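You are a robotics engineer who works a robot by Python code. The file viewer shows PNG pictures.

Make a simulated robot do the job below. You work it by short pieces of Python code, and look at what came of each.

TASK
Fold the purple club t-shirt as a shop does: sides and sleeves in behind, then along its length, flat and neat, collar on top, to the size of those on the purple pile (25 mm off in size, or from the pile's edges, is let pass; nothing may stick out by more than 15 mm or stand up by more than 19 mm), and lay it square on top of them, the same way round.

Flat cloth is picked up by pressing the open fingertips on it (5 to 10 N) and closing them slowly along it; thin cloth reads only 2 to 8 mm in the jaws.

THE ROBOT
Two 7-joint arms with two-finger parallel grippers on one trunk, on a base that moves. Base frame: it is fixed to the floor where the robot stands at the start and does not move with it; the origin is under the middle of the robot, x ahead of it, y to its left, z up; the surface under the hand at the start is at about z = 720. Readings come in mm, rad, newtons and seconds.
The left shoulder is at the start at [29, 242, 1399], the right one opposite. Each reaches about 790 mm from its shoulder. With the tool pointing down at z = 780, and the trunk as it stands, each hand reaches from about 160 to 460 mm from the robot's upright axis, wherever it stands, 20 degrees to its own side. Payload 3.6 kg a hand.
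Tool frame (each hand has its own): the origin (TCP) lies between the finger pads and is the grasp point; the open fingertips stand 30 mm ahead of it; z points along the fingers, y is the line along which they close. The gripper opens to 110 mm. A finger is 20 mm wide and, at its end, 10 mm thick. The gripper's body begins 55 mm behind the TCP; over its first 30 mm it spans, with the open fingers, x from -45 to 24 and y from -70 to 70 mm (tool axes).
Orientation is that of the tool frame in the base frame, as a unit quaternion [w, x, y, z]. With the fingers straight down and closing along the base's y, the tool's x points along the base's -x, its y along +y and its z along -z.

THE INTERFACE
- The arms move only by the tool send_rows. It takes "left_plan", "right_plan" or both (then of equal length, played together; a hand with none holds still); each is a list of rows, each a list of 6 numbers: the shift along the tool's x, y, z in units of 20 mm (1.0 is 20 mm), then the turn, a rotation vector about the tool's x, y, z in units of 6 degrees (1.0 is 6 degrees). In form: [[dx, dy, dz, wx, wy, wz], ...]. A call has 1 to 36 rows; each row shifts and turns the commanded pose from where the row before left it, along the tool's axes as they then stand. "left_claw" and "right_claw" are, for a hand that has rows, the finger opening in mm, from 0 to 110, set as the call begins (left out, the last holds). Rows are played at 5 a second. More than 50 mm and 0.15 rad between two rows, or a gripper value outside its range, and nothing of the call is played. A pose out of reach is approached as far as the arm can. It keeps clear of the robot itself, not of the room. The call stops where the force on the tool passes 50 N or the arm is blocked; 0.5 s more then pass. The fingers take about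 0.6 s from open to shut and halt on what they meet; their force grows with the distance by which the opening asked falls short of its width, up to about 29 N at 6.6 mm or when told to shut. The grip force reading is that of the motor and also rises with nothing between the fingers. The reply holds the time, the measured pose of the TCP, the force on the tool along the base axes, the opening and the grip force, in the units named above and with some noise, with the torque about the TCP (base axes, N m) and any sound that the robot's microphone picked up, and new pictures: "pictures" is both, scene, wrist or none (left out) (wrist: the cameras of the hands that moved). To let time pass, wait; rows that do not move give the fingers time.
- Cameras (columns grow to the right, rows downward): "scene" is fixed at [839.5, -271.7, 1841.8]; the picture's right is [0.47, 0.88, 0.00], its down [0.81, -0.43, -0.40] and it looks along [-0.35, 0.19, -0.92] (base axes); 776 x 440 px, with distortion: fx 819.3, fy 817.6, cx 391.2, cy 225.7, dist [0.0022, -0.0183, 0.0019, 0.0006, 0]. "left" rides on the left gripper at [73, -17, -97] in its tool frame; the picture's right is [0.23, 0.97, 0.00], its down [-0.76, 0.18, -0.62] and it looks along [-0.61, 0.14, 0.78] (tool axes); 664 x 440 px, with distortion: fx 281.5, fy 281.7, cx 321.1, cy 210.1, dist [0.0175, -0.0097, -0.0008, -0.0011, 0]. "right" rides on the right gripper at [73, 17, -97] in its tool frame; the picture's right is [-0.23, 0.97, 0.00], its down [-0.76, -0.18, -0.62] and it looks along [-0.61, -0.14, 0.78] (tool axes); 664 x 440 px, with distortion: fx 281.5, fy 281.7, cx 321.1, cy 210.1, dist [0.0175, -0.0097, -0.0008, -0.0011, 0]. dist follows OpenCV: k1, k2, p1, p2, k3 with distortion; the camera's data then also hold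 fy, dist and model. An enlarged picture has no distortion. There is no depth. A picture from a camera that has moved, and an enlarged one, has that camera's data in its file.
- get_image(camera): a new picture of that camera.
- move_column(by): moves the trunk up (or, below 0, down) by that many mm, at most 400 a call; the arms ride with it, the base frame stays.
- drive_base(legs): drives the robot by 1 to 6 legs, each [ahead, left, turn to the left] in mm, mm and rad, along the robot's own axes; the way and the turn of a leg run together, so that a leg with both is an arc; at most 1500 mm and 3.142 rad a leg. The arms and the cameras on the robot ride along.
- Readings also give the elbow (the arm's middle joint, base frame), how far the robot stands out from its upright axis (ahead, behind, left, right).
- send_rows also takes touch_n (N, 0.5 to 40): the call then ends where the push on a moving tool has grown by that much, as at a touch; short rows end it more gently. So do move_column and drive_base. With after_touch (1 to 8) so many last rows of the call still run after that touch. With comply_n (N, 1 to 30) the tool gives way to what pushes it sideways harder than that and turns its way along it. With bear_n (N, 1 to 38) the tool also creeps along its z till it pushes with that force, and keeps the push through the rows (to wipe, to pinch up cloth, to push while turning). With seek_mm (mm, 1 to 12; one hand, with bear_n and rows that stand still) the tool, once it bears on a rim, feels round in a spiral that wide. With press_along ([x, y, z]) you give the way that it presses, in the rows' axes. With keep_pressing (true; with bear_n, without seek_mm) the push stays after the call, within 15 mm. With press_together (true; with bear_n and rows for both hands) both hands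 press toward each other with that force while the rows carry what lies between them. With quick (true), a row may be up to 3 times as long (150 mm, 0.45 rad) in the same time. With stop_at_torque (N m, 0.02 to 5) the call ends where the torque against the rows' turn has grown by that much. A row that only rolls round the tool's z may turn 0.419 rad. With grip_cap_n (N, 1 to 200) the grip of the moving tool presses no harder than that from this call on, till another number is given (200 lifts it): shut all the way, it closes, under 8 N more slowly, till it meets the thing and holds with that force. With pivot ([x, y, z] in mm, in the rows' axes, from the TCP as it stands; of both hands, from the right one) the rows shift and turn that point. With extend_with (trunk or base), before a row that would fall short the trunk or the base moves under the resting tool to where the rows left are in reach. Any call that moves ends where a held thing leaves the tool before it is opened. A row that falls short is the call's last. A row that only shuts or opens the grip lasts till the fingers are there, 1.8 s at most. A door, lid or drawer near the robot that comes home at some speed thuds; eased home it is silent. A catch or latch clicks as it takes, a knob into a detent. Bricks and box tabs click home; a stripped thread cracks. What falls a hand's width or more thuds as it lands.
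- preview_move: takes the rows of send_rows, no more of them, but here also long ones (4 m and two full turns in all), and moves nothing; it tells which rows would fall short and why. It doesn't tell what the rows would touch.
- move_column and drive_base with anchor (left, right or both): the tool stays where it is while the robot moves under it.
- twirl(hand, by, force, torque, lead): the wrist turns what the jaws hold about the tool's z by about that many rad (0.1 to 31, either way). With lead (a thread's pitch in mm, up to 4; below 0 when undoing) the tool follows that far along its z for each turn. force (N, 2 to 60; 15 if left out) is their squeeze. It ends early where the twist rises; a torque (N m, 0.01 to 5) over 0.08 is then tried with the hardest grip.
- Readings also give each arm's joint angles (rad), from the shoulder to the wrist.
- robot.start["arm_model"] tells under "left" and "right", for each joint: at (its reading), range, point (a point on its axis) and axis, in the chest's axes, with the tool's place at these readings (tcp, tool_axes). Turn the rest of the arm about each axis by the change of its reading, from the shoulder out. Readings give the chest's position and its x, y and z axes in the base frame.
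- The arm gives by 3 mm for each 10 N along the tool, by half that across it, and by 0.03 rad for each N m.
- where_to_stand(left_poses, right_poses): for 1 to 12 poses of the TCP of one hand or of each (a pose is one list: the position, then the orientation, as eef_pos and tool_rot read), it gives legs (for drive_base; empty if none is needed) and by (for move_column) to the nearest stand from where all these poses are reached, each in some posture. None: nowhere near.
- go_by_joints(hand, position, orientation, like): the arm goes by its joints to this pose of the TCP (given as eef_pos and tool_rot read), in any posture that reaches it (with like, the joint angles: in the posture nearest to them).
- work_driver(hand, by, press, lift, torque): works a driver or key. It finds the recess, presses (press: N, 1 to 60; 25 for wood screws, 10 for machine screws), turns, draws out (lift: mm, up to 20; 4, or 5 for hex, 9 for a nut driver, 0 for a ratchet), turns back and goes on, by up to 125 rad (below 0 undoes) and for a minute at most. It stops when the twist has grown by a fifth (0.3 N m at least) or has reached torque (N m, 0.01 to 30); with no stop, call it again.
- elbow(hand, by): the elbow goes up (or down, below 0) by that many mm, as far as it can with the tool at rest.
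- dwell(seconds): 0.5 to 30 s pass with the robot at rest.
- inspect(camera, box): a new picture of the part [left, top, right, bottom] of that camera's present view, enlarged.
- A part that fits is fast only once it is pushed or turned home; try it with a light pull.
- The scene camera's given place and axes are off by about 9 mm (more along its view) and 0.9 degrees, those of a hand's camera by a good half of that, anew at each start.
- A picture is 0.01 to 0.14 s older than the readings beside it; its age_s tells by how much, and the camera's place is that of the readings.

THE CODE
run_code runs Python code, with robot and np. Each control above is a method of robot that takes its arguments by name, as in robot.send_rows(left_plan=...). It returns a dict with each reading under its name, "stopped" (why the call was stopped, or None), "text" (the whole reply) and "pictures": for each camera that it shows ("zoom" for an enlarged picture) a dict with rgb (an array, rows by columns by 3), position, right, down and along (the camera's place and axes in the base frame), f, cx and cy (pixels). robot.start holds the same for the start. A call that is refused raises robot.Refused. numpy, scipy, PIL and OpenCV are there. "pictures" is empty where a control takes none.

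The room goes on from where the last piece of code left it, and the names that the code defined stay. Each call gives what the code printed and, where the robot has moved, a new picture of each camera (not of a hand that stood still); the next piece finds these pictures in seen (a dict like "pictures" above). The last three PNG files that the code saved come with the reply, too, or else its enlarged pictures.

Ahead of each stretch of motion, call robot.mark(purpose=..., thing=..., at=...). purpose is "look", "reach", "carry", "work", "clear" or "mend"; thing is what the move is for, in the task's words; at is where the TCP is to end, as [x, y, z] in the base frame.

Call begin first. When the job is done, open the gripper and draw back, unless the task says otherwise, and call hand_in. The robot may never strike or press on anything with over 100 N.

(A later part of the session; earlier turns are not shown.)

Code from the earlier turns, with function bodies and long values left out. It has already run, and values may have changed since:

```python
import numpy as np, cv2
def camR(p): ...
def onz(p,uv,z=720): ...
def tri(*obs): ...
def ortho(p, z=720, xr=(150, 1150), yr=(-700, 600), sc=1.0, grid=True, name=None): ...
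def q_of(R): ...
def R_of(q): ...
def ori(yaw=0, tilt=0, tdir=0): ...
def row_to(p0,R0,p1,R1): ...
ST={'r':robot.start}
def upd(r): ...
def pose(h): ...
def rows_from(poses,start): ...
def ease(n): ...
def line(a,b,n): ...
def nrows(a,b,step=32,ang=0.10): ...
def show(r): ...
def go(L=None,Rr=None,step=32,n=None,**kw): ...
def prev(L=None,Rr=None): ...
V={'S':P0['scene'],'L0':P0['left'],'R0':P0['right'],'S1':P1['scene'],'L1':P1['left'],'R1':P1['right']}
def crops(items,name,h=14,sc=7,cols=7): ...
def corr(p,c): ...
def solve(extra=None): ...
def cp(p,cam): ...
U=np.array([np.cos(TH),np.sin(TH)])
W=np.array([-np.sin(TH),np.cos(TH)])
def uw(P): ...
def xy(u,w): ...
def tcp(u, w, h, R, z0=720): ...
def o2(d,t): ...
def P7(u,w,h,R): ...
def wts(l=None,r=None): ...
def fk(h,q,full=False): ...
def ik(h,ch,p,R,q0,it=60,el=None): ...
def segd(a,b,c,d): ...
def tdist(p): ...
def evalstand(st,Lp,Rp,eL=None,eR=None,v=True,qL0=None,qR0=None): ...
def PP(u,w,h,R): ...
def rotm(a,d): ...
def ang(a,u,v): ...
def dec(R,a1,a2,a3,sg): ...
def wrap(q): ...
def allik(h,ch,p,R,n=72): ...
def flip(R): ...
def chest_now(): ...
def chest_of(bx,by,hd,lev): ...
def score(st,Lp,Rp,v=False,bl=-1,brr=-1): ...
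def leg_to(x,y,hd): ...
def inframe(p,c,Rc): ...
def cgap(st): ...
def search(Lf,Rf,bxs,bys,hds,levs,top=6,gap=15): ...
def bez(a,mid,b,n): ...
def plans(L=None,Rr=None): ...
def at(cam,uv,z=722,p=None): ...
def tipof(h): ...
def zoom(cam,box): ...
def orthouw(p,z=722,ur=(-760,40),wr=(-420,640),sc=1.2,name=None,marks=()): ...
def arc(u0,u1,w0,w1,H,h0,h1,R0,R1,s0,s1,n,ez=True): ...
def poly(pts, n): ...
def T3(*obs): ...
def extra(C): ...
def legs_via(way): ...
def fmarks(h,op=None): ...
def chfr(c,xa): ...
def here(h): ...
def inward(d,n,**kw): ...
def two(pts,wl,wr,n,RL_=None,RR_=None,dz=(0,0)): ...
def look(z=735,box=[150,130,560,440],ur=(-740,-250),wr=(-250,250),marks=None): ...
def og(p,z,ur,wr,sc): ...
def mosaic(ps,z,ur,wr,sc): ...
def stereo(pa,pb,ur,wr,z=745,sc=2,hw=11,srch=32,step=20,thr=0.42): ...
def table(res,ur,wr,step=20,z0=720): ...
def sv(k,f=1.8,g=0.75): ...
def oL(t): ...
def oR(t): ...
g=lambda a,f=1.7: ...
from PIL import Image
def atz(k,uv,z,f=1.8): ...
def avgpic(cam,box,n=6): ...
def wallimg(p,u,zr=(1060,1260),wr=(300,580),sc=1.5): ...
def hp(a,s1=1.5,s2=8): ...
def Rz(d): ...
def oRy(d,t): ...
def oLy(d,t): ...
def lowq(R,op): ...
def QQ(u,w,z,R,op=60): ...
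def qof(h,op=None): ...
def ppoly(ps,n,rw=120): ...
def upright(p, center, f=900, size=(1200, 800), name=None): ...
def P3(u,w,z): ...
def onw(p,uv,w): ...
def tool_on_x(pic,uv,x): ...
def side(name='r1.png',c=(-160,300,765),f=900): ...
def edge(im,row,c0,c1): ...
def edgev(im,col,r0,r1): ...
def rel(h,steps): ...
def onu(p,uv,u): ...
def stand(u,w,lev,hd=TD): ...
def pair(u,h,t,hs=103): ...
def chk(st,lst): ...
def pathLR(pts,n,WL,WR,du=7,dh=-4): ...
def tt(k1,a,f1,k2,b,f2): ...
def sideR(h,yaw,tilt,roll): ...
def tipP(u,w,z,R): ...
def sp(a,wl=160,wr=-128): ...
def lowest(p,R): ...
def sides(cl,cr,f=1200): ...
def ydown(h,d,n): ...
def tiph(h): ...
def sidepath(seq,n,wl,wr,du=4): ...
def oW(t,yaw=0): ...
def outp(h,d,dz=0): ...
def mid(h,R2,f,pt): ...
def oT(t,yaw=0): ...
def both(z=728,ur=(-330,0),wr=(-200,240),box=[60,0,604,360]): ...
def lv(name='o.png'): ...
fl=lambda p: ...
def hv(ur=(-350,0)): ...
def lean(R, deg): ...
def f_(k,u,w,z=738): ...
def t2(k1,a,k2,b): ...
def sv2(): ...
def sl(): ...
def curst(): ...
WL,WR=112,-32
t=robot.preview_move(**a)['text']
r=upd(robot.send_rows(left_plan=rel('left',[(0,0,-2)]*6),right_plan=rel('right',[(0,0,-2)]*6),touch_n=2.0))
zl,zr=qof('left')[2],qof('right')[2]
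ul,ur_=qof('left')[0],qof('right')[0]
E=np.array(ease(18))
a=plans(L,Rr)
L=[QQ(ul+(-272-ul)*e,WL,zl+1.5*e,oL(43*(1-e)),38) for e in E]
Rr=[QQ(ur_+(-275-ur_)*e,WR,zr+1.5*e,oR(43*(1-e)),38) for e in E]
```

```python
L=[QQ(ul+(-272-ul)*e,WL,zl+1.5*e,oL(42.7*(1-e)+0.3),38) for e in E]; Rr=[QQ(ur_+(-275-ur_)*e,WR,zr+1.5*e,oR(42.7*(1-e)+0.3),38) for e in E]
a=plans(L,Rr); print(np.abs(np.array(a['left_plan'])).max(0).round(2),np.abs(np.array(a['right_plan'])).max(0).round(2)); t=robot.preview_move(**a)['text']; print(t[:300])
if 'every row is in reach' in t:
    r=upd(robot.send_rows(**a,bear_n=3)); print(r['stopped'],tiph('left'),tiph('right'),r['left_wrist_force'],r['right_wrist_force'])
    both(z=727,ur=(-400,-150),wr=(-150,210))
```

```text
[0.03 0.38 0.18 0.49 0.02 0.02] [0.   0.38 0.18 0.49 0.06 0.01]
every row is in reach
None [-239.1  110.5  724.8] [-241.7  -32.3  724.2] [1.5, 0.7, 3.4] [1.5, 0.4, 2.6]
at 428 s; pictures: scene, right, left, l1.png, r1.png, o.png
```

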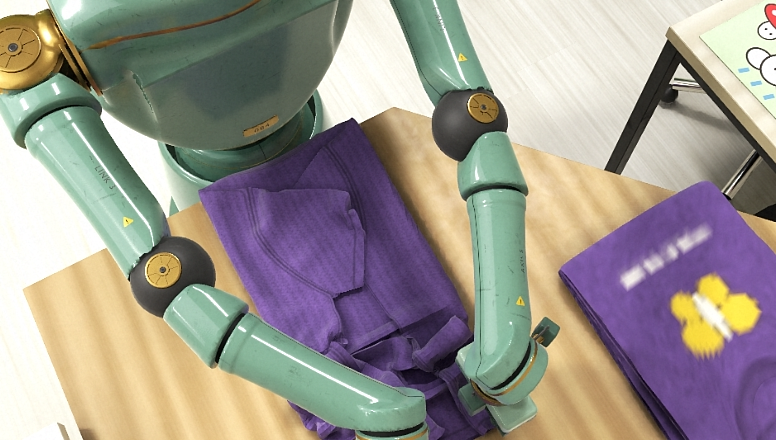

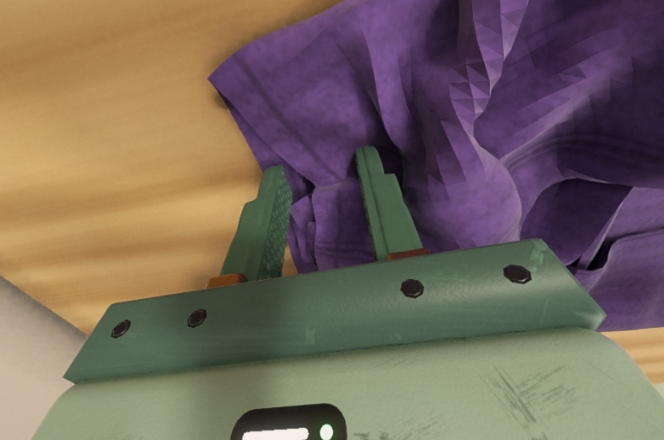

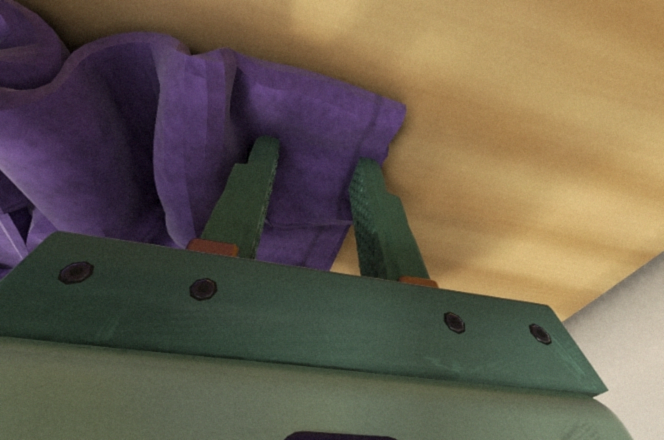

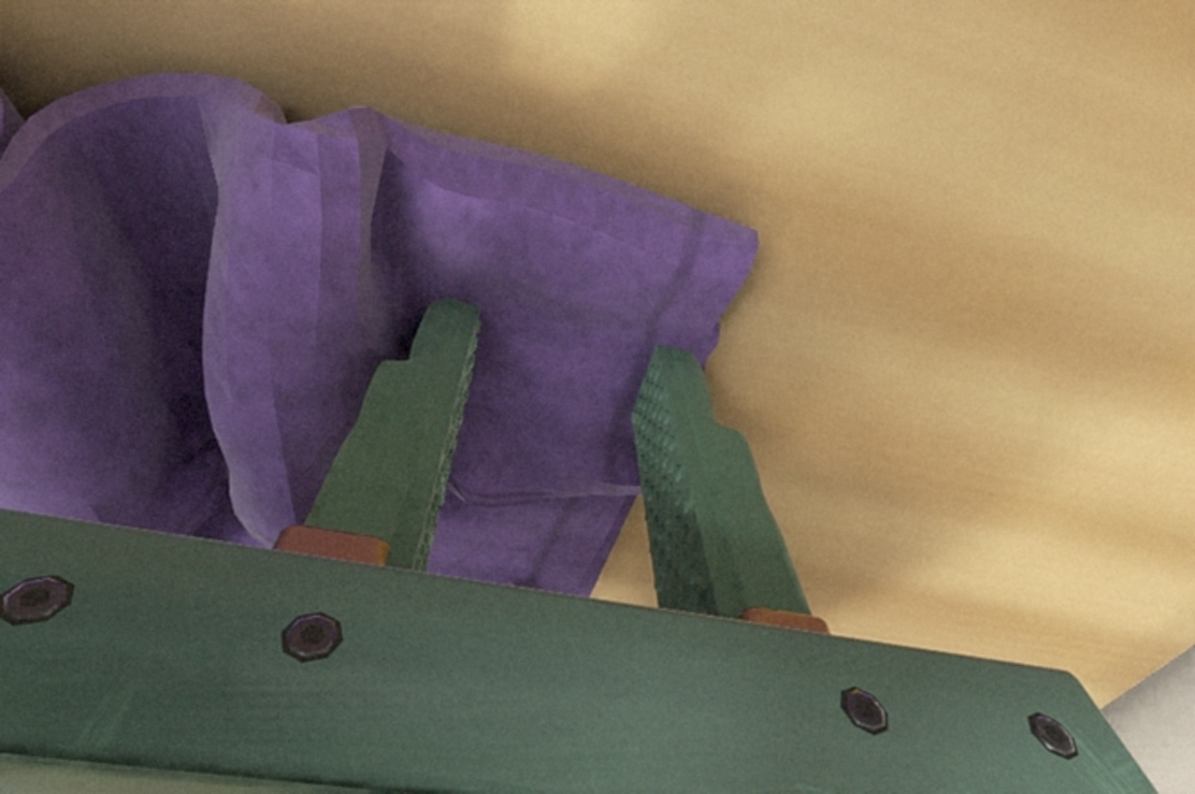

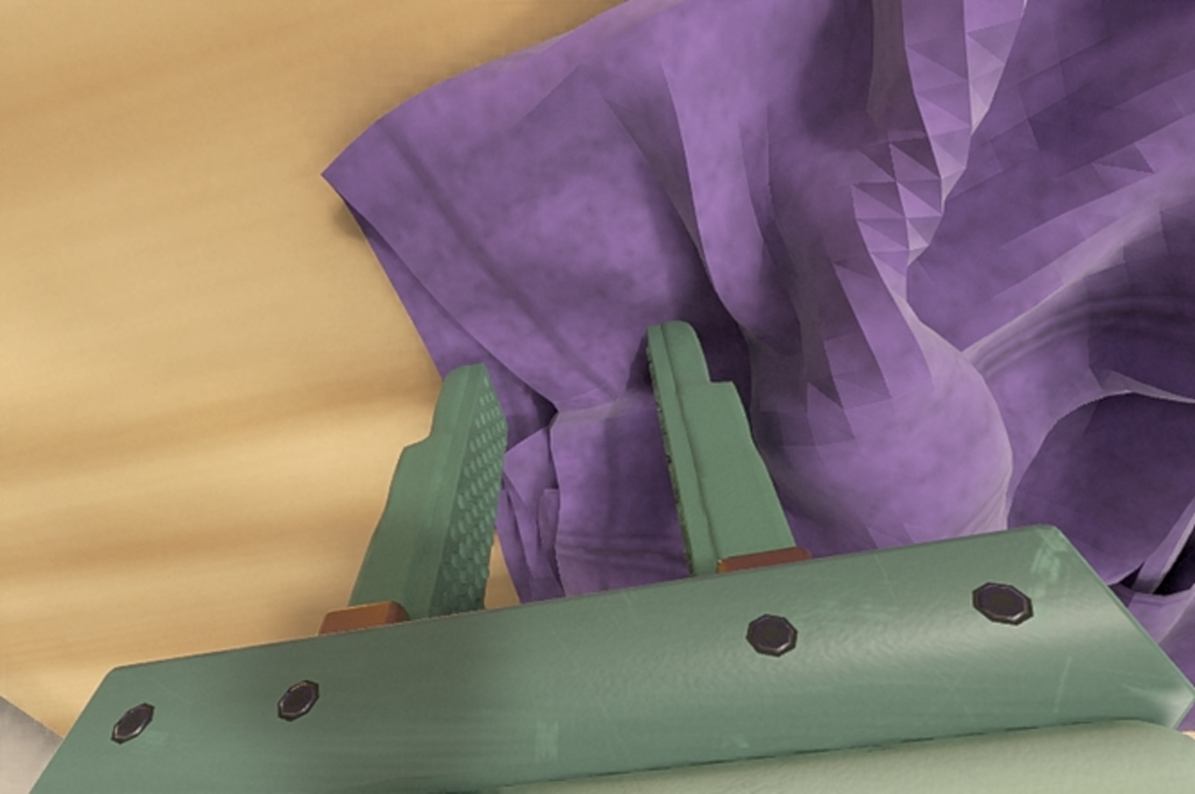

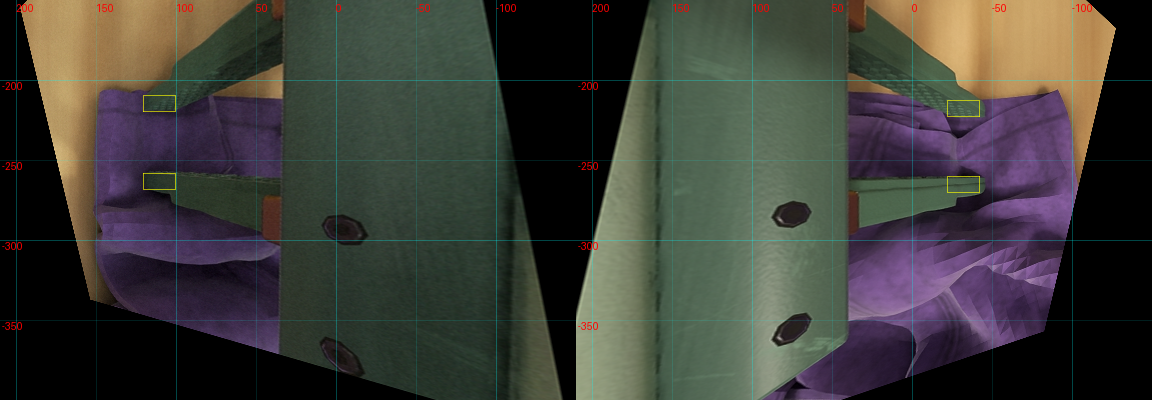

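```python
robot.mark(purpose='work',thing='hem of the purple t-shirt, pinched up',at=list(P3(-245,40,800)))
Z0=[[0]*6]
r=upd(robot.send_rows(left_plan=Z0*3,right_plan=Z0*3,bear_n=6)); print(r['stopped'],tiph('left'),tiph('right'),r['left_wrist_force'],r['right_wrist_force'])
r=upd(robot.send_rows(left_plan=Z0*7,right_plan=Z0*7,left_claw=0,right_claw=0,grip_cap_n=25,bear_n=6)); print(r['stopped'],r['left_opening'],r['right_opening'],r['left_wrist_force'],r['right_wrist_force'])
L=poly([here('left'),(-242,111,25,oL(0)),(-248,111,55,oL(0))],6); Rr=poly([here('right'),(-244,-32,25,oR(0)),(-250,-32,55,oR(0))],6)
a=plans(L,Rr); t=robot.preview_move(**a)['text']; print(t[:300])
r=upd(robot.send_rows(**a)); print(r['stopped'],tiph('left'),tiph('right'),r['left_opening'],r['right_opening'],r['left_wrist_force'],r['right_wrist_force'])
sides((-260,100,760),(-260,-20,760),f=900);
```

```text
None [-238.8  110.3  724.4] [-241.6  -32.4  723.8] [1.3, 0.9, 5.2] [1.1, 0.6, 5.3]
None 4.2 2.6 [1.2, -0.1, 4.8] [-0.7, -0.6, 7.5]
every row is in reach
None [-247.5  112.3  771.7] [-249.2  -32.   772.1] 4.2 2.6 [0.2, 0.7, -0.3] [0.4, -0.1, 0.1]
at 433 s; pictures: scene, right, left, l1.png, r1.png
```

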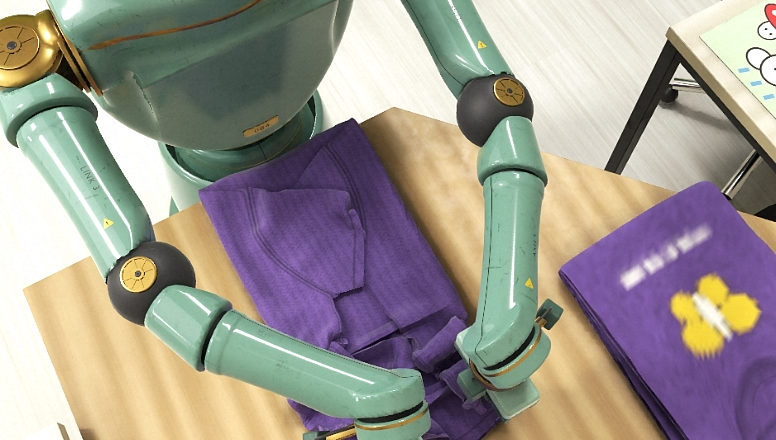

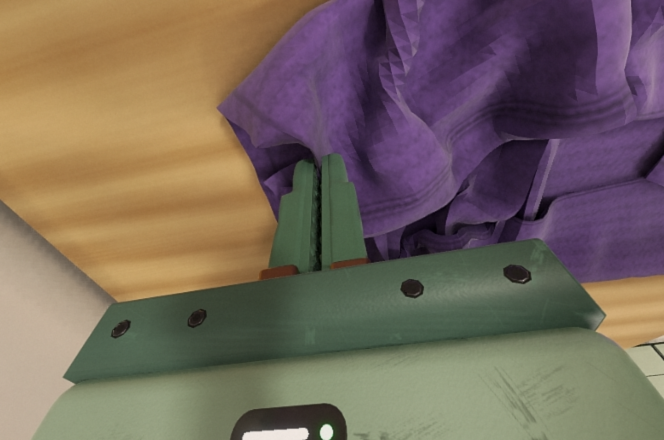

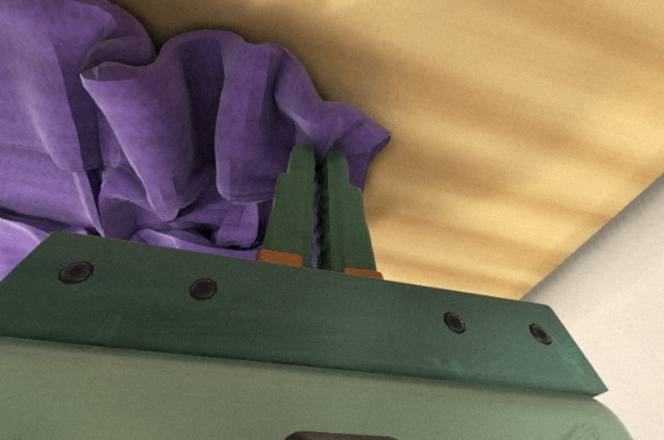

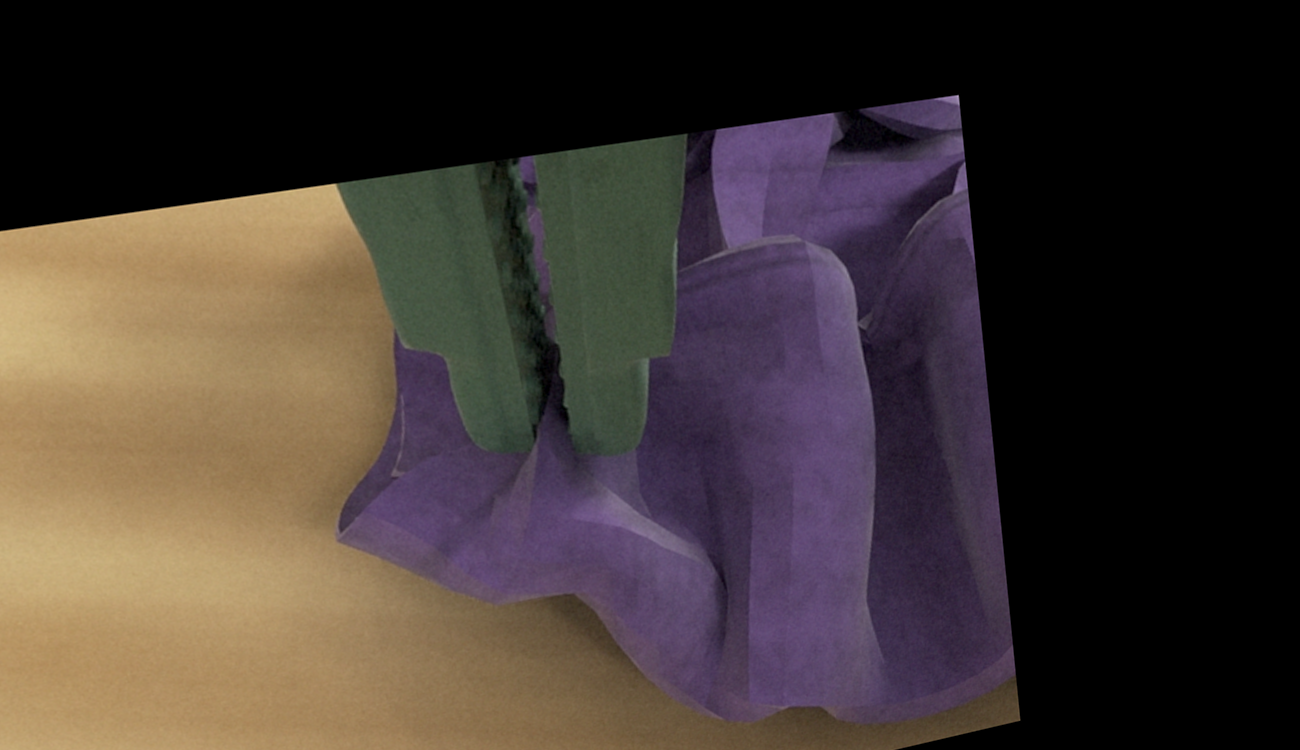

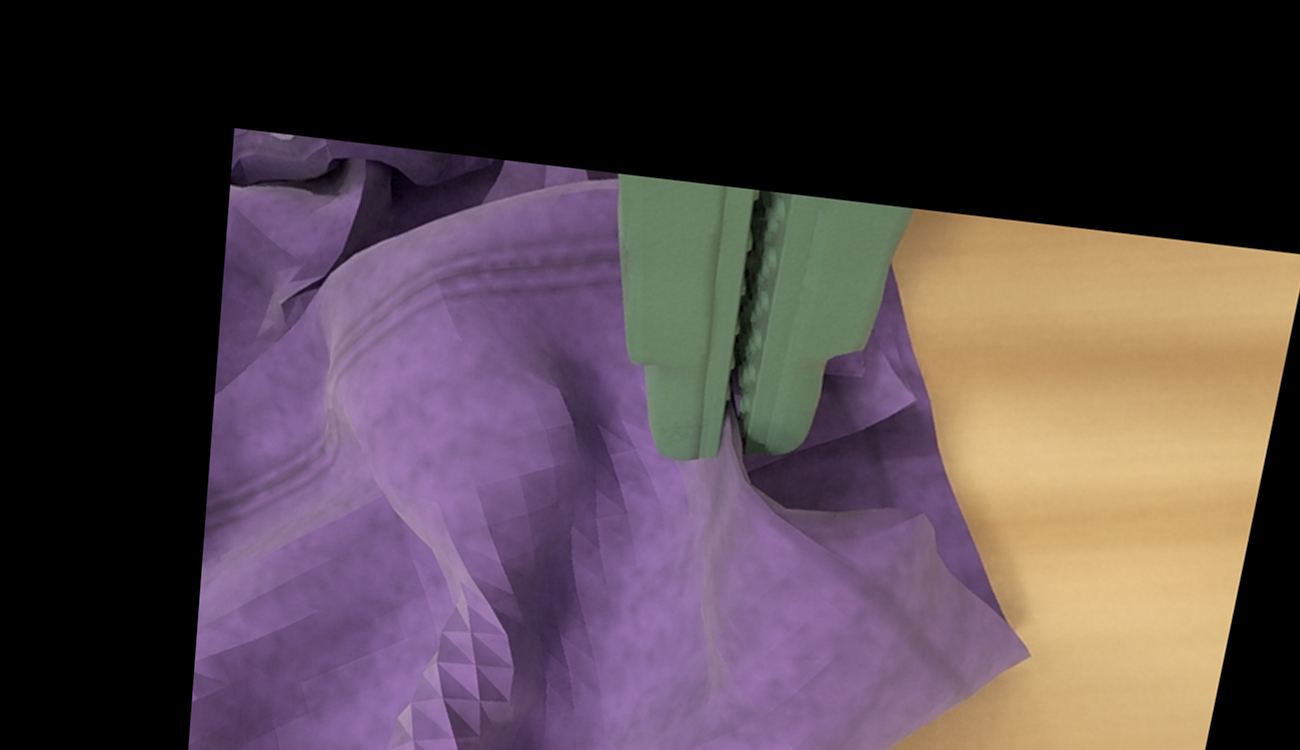

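```python
V['l1']=avgpic('left',[200,60,460,232],4); V['l1']['rgb']=V['l1']['rgb'].astype(np.uint8); V['r1']=avgpic('right',[170,50,430,222],4); V['r1']['rgb']=V['r1']['rgb'].astype(np.uint8)
for k in ('l1','r1'): Image.fromarray(cv2.resize((255*(V[k]['rgb'][::-1,::-1]/255.)**0.6).astype(np.uint8),None,fx=1.8,fy=1.8,interpolation=cv2.INTER_CUBIC)).save(k+'.png')
A_=orthouw(zoom('left',[60,0,604,360]),z=724,ur=(-330,-150),wr=(-130,190),sc=2.2); B_=orthouw(zoom('right',[60,0,604,360]),z=724,ur=(-330,-150),wr=(-130,190),sc=2.2)
Image.fromarray((255*(np.hstack([A_,B_])/255.)**0.7).astype(np.uint8)).save('o.png')
```

```text
at 433 s; pictures: l1.png, r1.png, o.png
```

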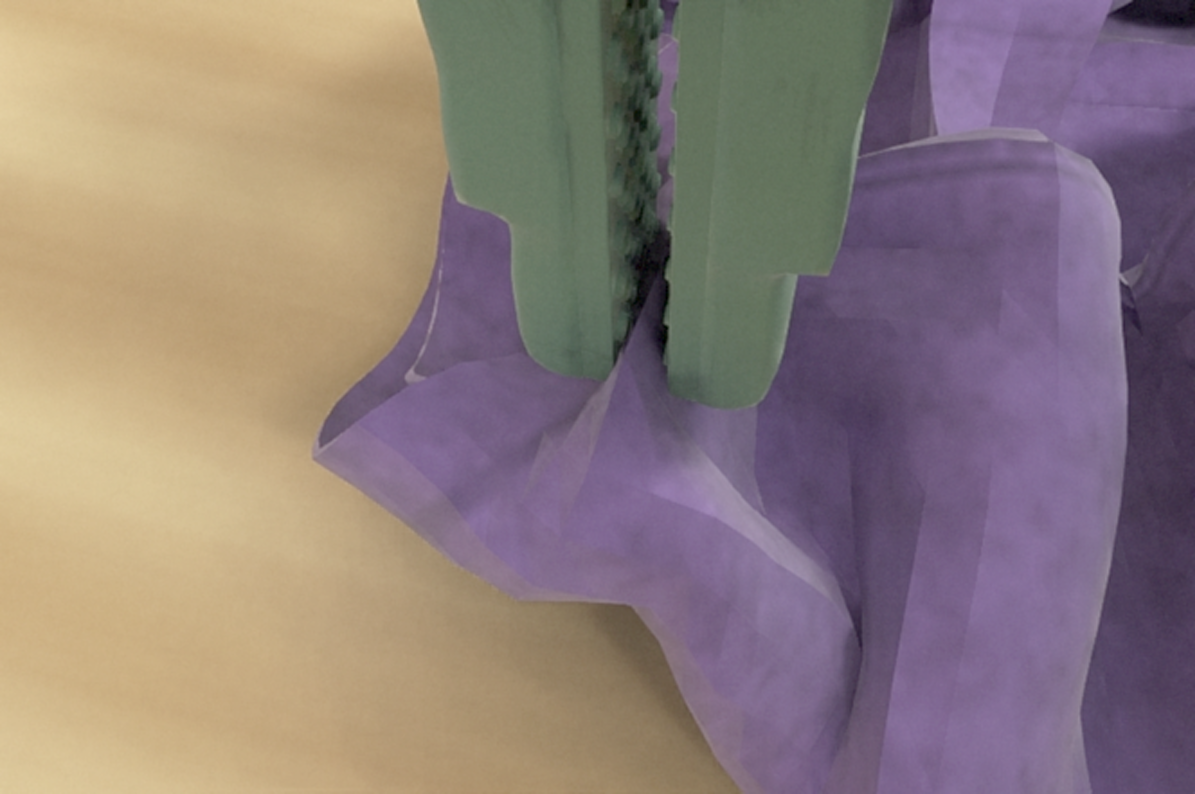

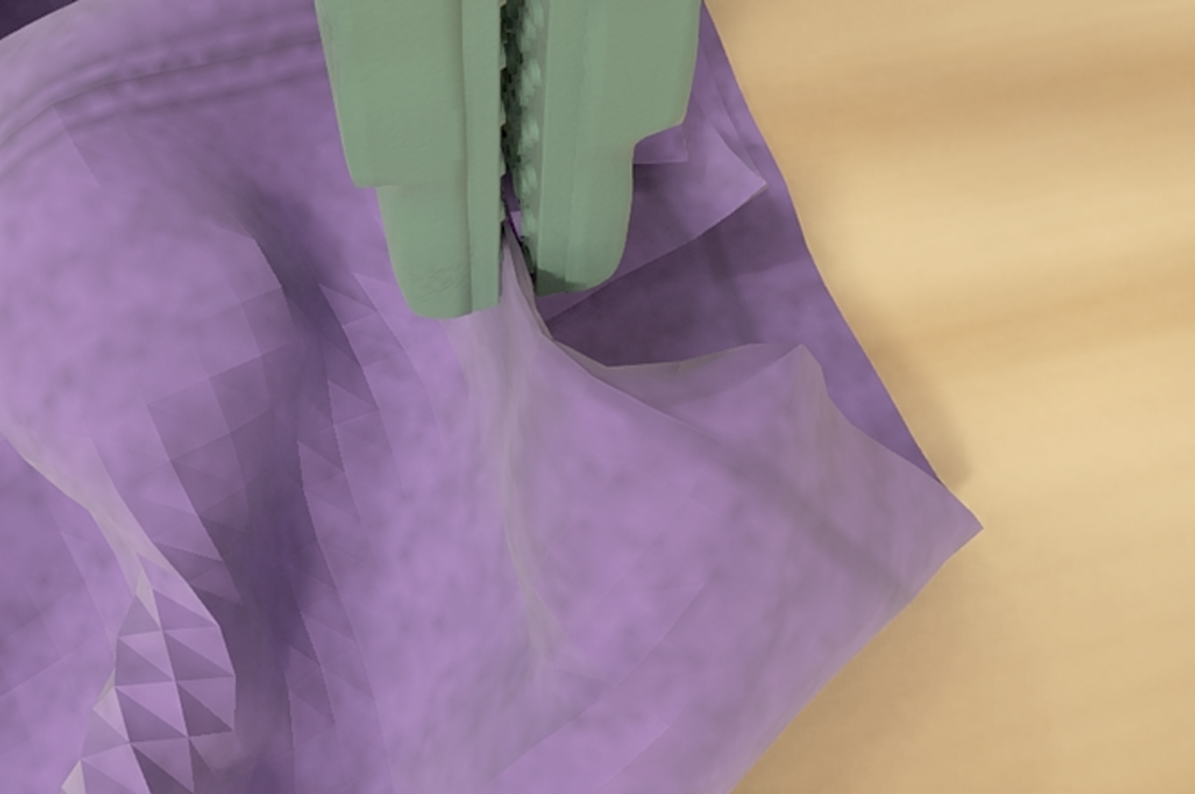

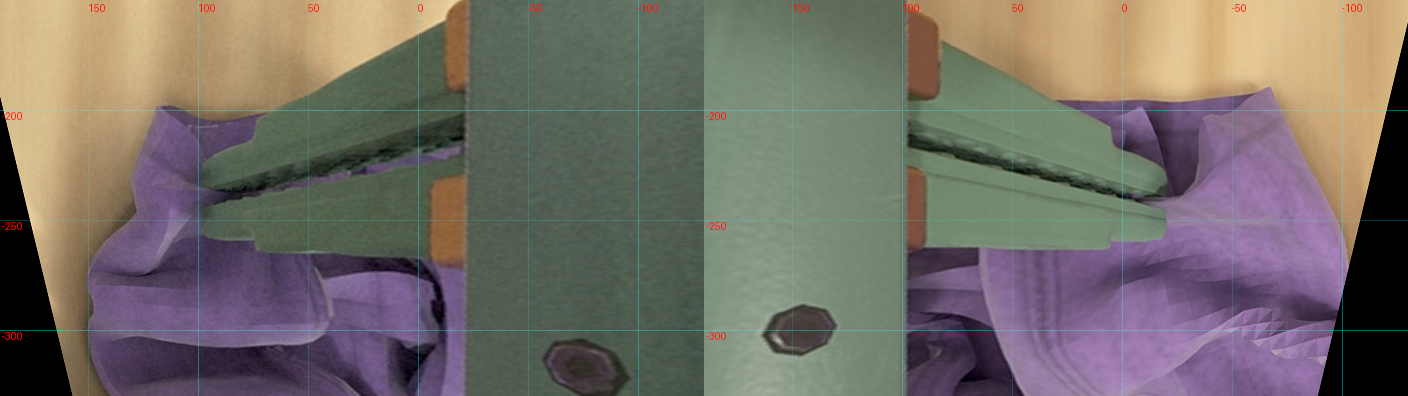

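```python
robot.mark(purpose='mend',thing='hem of the purple t-shirt: grip anew with all plies',at=list(P3(-250,40,770)))
L=poly([here('left'),(-238,122,35,oL(4)),(-230,118,16,oL(8)),(-228,112,8,oL(10))],7)
Rr=poly([here('right'),(-232,-46,35,oR(8)),(-220,-42,16,oR(14)),(-216,-34,9,oR(16))],7)
a=plans(L,Rr); t=robot.preview_move(**a)['text']; print(t[:300])
if 'every row is in reach' in t:
    r=upd(robot.send_rows(**a)); print(r['stopped'],tiph('left'),tiph('right'),r['left_wrist_force'],r['right_wrist_force'])
    L=[pose('left')]*2+poly([here('left'),(-228,112,22,oL(9)),(-245,112,38,oL(2))],6)
    Rr=[pose('right')]*2+poly([here('right'),(-212,-34,22,oR(16)),(-245,-34,38,oR(2))],6)
    a=plans(L,Rr); t=robot.preview_move(**a)['text']; print(t[:300])
    r=upd(robot.send_rows(**a,left_claw=60,right_claw=60)); print(r['stopped'],tiph('left'),tiph('right'))
    both(z=727,ur=(-400,-150),wr=(-150,210))
```

```text
every row is in reach
None [-228.7  111.7  728.5] [-216.2  -34.2  730. ] [0.3, 0.8, 0.5] [0.2, -0.3, 0.3]
every row is in reach
None [-244.7  111.6  758.5] [-244.9  -34.   758.1]
at 438 s; pictures: scene, right, left, l1.png, r1.png, o.png
```

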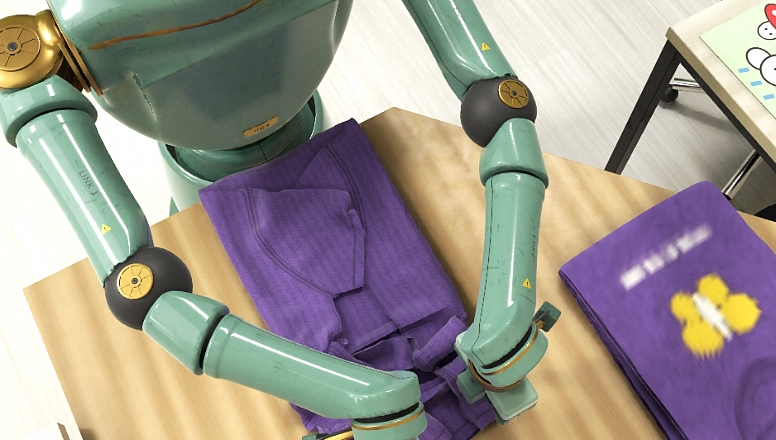

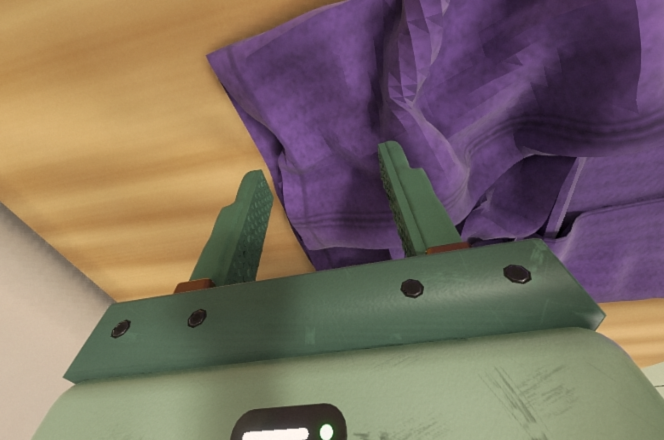

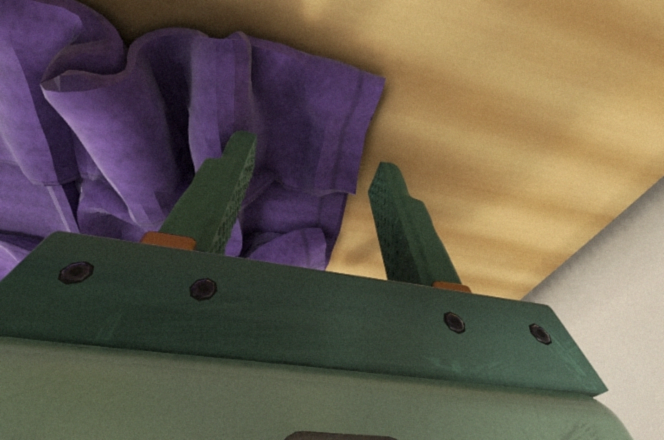

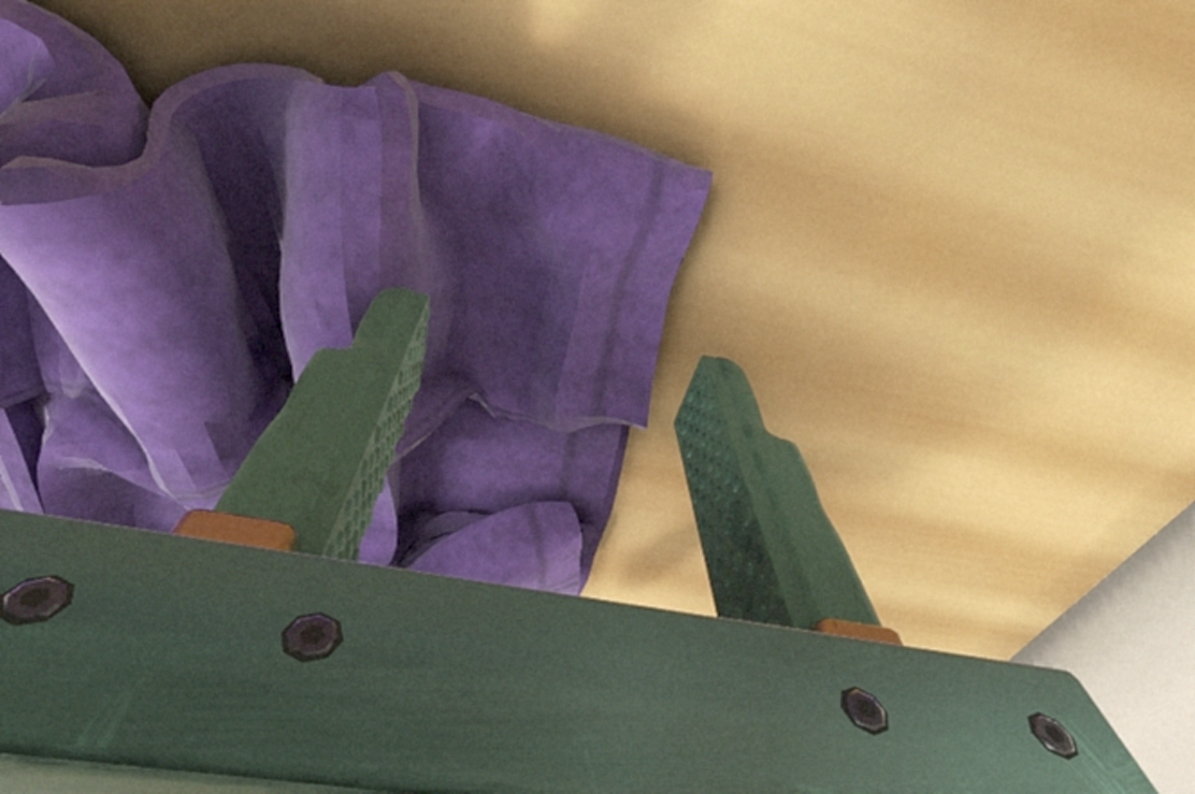

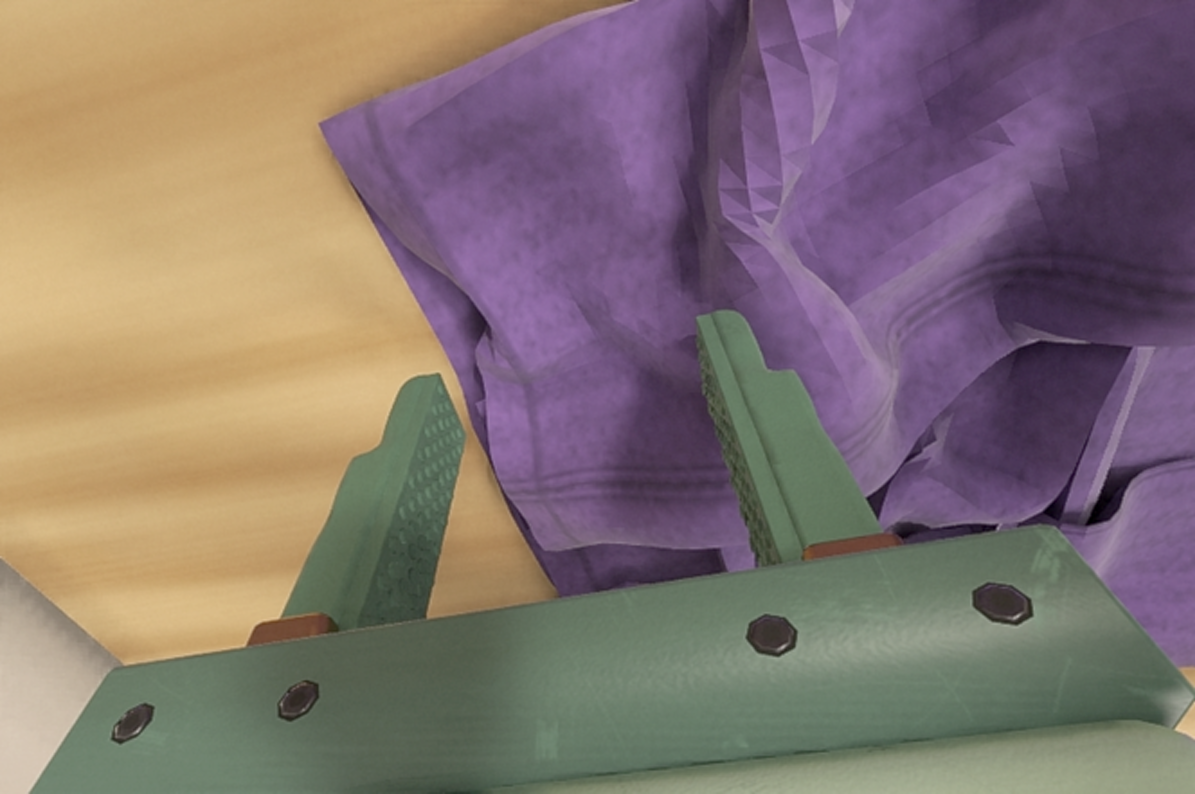

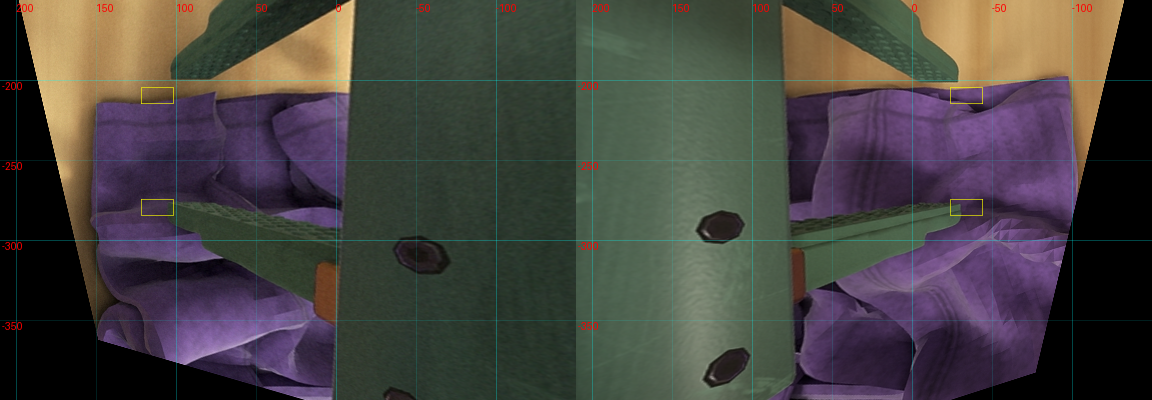

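```python
print([k for k in ST['r'].keys() if 'torque' in k])
F0={h:(np.array(ST['r'][h+'_wrist_force']),np.array(ST['r'][[k for k in ST['r'] if 'torque' in k and k.startswith(h)][0]])) for h in ('left','right')}
def cop(h):
    r=ST['r']; F=np.array(r[h+'_wrist_force'])-F0[h][0]; T=np.array(r[[k for k in r if 'torque' in k and k.startswith(h)][0]])-F0[h][1]
    Fu,Fw=F[:2]@U,F[:2]@W; Tu,Tw=T[:2]@U*1000,T[:2]@W*1000
    return 'F',np.round([Fu,Fw,F[2]],1).tolist(),'cop u,w',round((-30*Fu-Tw)/F[2],1),round((Tu-30*Fw)/F[2],1)
robot.mark(purpose='reach',thing='hem of the purple t-shirt, all plies',at=list(P3(-260,40,754)))
L=ppoly([pose('left'),QQ(-272,110,742,oL(12),54),QQ(-284,110,731,oL(12),54),QQ(-296,110,729,oL(8),54),QQ(-296,110,728,oL(0.3),54)],10)
Rr=ppoly([pose('right'),QQ(-275,-28,742,oR(12),54),QQ(-286,-28,732,oR(12),54),QQ(-297,-28,729,oR(8),54),QQ(-297,-28,728,oR(0.3),54)],10)
a=plans(L,Rr); t=robot.preview_move(**a)['text']; print(t[:300])
if 'every row is in reach' in t:
    r=upd(robot.send_rows(**a,left_claw=54,right_claw=54)); print(r['stopped'],tiph('left'),tiph('right'))
    r=upd(robot.send_rows(left_plan=Z0*6,right_plan=Z0*6,bear_n=8)); print(r['stopped'],tiph('left'),tiph('right'),cop('left'),cop('right'))
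    both(z=727,ur=(-400,-150),wr=(-150,210))
```

```text
['left_ft_torque', 'right_ft_torque']
every row is in reach
None [-259.   110.3  728.2] [-260.3  -27.9  729.2]
None [-259.4  110.   724.6] [-260.4  -27.8  726.6] ('F', [-0.1, -0.2, 7.7], 'cop u,w', np.float64(8.2), np.float64(-0.9)) ('F', [1.4, 0.3, 8.0], 'cop u,w', np.float64(-42.8), np.float64(-0.9))
at 442 s; pictures: scene, right, left, l1.png, r1.png, o.png
```

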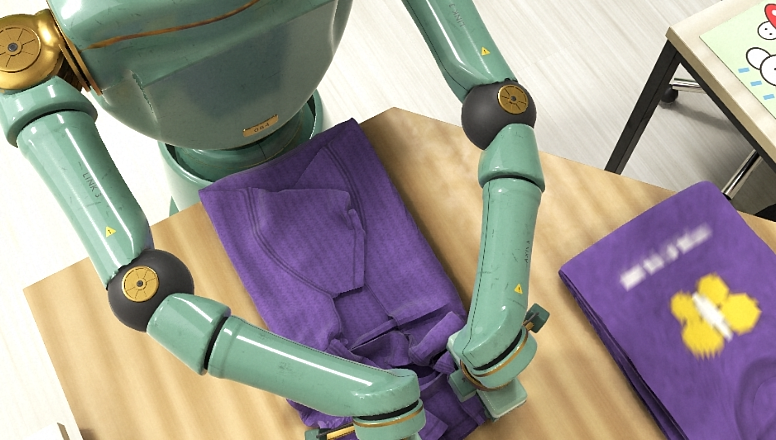

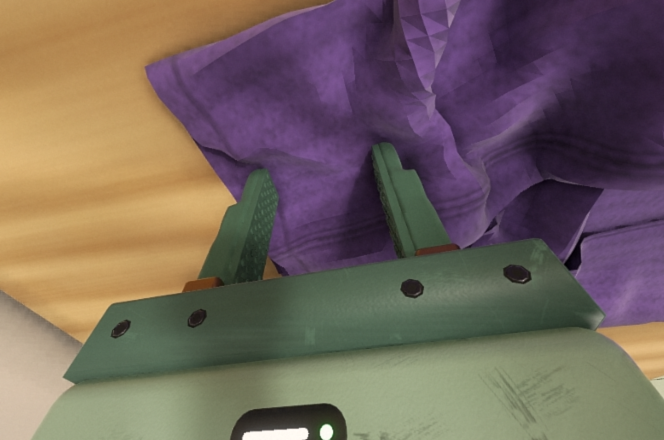

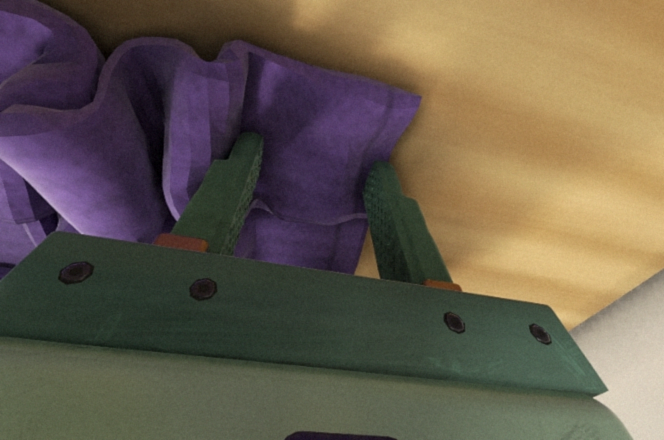

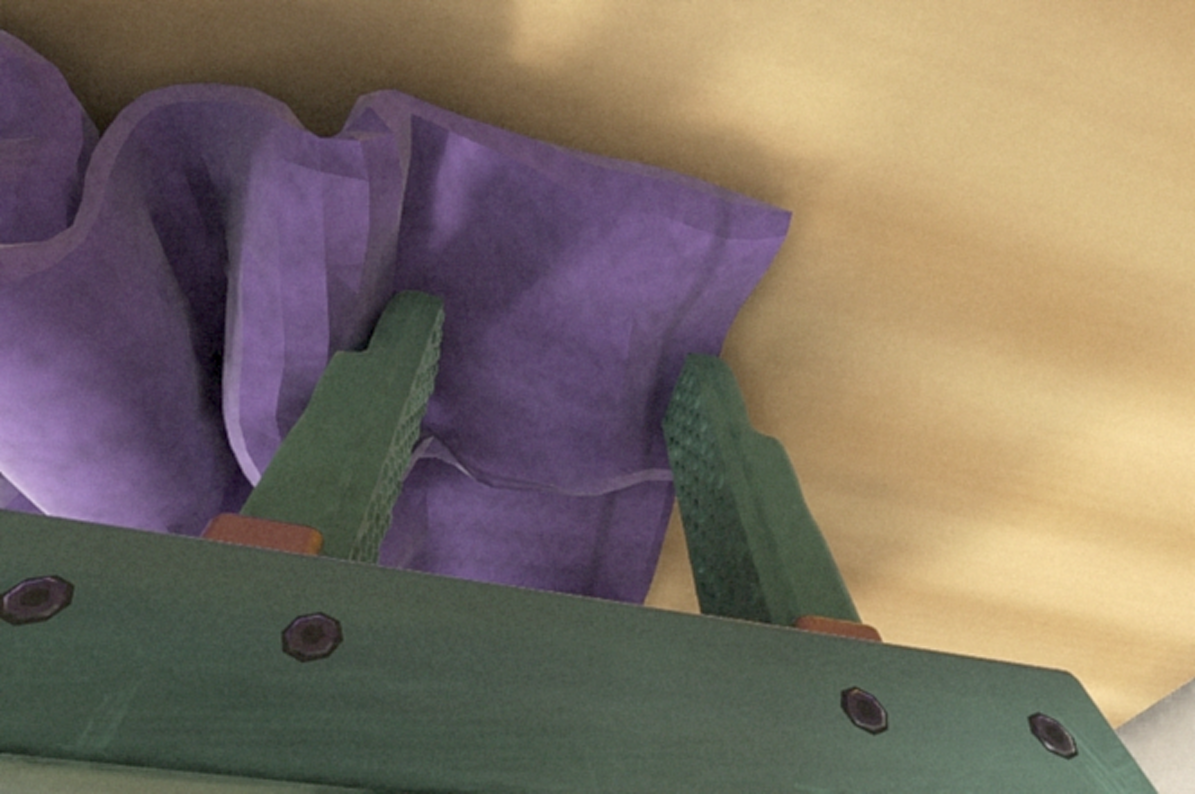

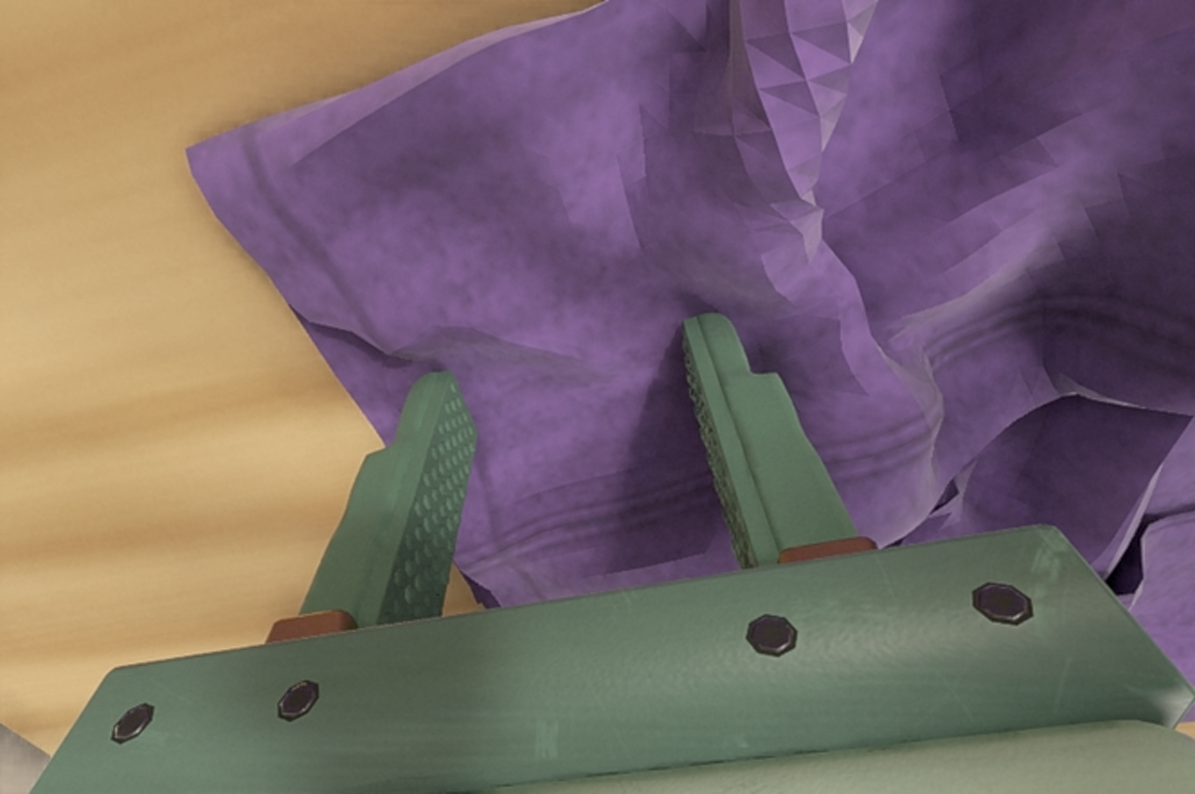

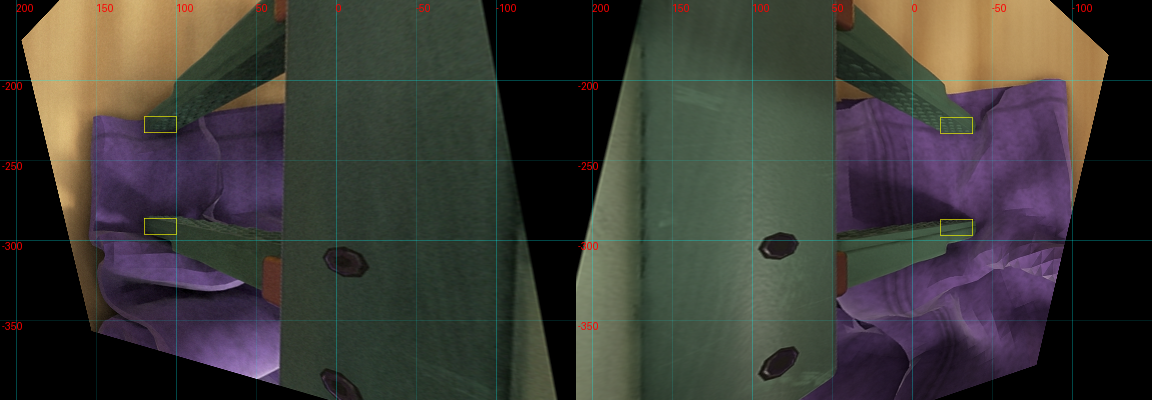

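```python
def rock(tl,tr,op,n=3,bn=4):
    out={}
    for h,t,o in (('left',tl,oL),('right',tr,oR)):
        c=tiph(h); R0_=pose(h)[1]; t0=np.degrees(np.arcsin(R0_[:2,2]@U)); zb=c[2]-abs(np.sin(np.radians(t0)))*(op/2+5)
        out[h]=[tipP(c[0],c[1],zb+abs(np.sin(np.radians(t0+(t-t0)*e)))*(op/2+5),o(t0+(t-t0)*e)) for e in np.arange(1,n+1)/n]
    a=plans(out['left'],out['right']); a={k:v+Z0 for k,v in a.items()}
    r=upd(robot.send_rows(**a,bear_n=bn)); print(r['stopped'],tiph('left'),tiph('right'),cop('left'),cop('right'))
def jaws(op,bn=4,n=3):
    r=upd(robot.send_rows(left_plan=Z0*n,right_plan=Z0*n,left_claw=op,right_claw=op,bear_n=bn)); print(r['stopped'],r['left_opening'],r['right_opening'],cop('left'),cop('right'))
robot.mark(purpose='mend',thing='hem of the purple t-shirt, all plies under both fingertips',at=list(P3(-260,40,754)))
rock(-6,-8,54); jaws(70); rock(6,5,70,4); jaws(54); rock(0.5,-1.5,54,3,8)
both(z=727,ur=(-400,-150),wr=(-150,210))
```

```text
None [-258.8  109.8  727.1] [-261.5  -27.7  727.7] ('F', [0.4, 0.6, 5.5], 'cop u,w', np.float64(32.2), np.float64(-4.7)) ('F', [-0.4, 0.5, 1.9], 'cop u,w', np.float64(21.1), np.float64(-24.6))
None 69.3 69.4 ('F', [-0.2, -0.2, 4.0], 'cop u,w', np.float64(29.1), np.float64(2.8)) ('F', [-1.3, -0.4, 5.0], 'cop u,w', np.float64(28.0), np.float64(3.8))
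None [-259.2  109.5  727.9] [-261.   -28.1  728.3] ('F', [-1.0, -0.1, 5.2], 'cop u,w', np.float64(23.1), np.float64(-0.4)) ('F', [-0.7, -0.4, 3.8], 'cop u,w', np.float64(23.9), np.float64(-0.5))
None 53.1 53.4 ('F', [0.2, -0.0, 3.5], 'cop u,w', np.float64(26.7), np.float64(-4.0)) ('F', [-0.5, -0.1, 2.4], 'cop u,w', np.float64(22.6), np.float64(-8.1))
None [-258.7  109.4  724.2] [-261.4  -27.5  725.2] ('F', [1.4, -1.1, 7.8], 'cop u,w', np.float64(6.3), np.float64(2.3)) ('F', [2.0, 0.5, 8.0], 'cop u,w', np.float64(-33.3), np.float64(10.4))
at 448 s; pictures: scene, l1.png, r1.png, o.png
```

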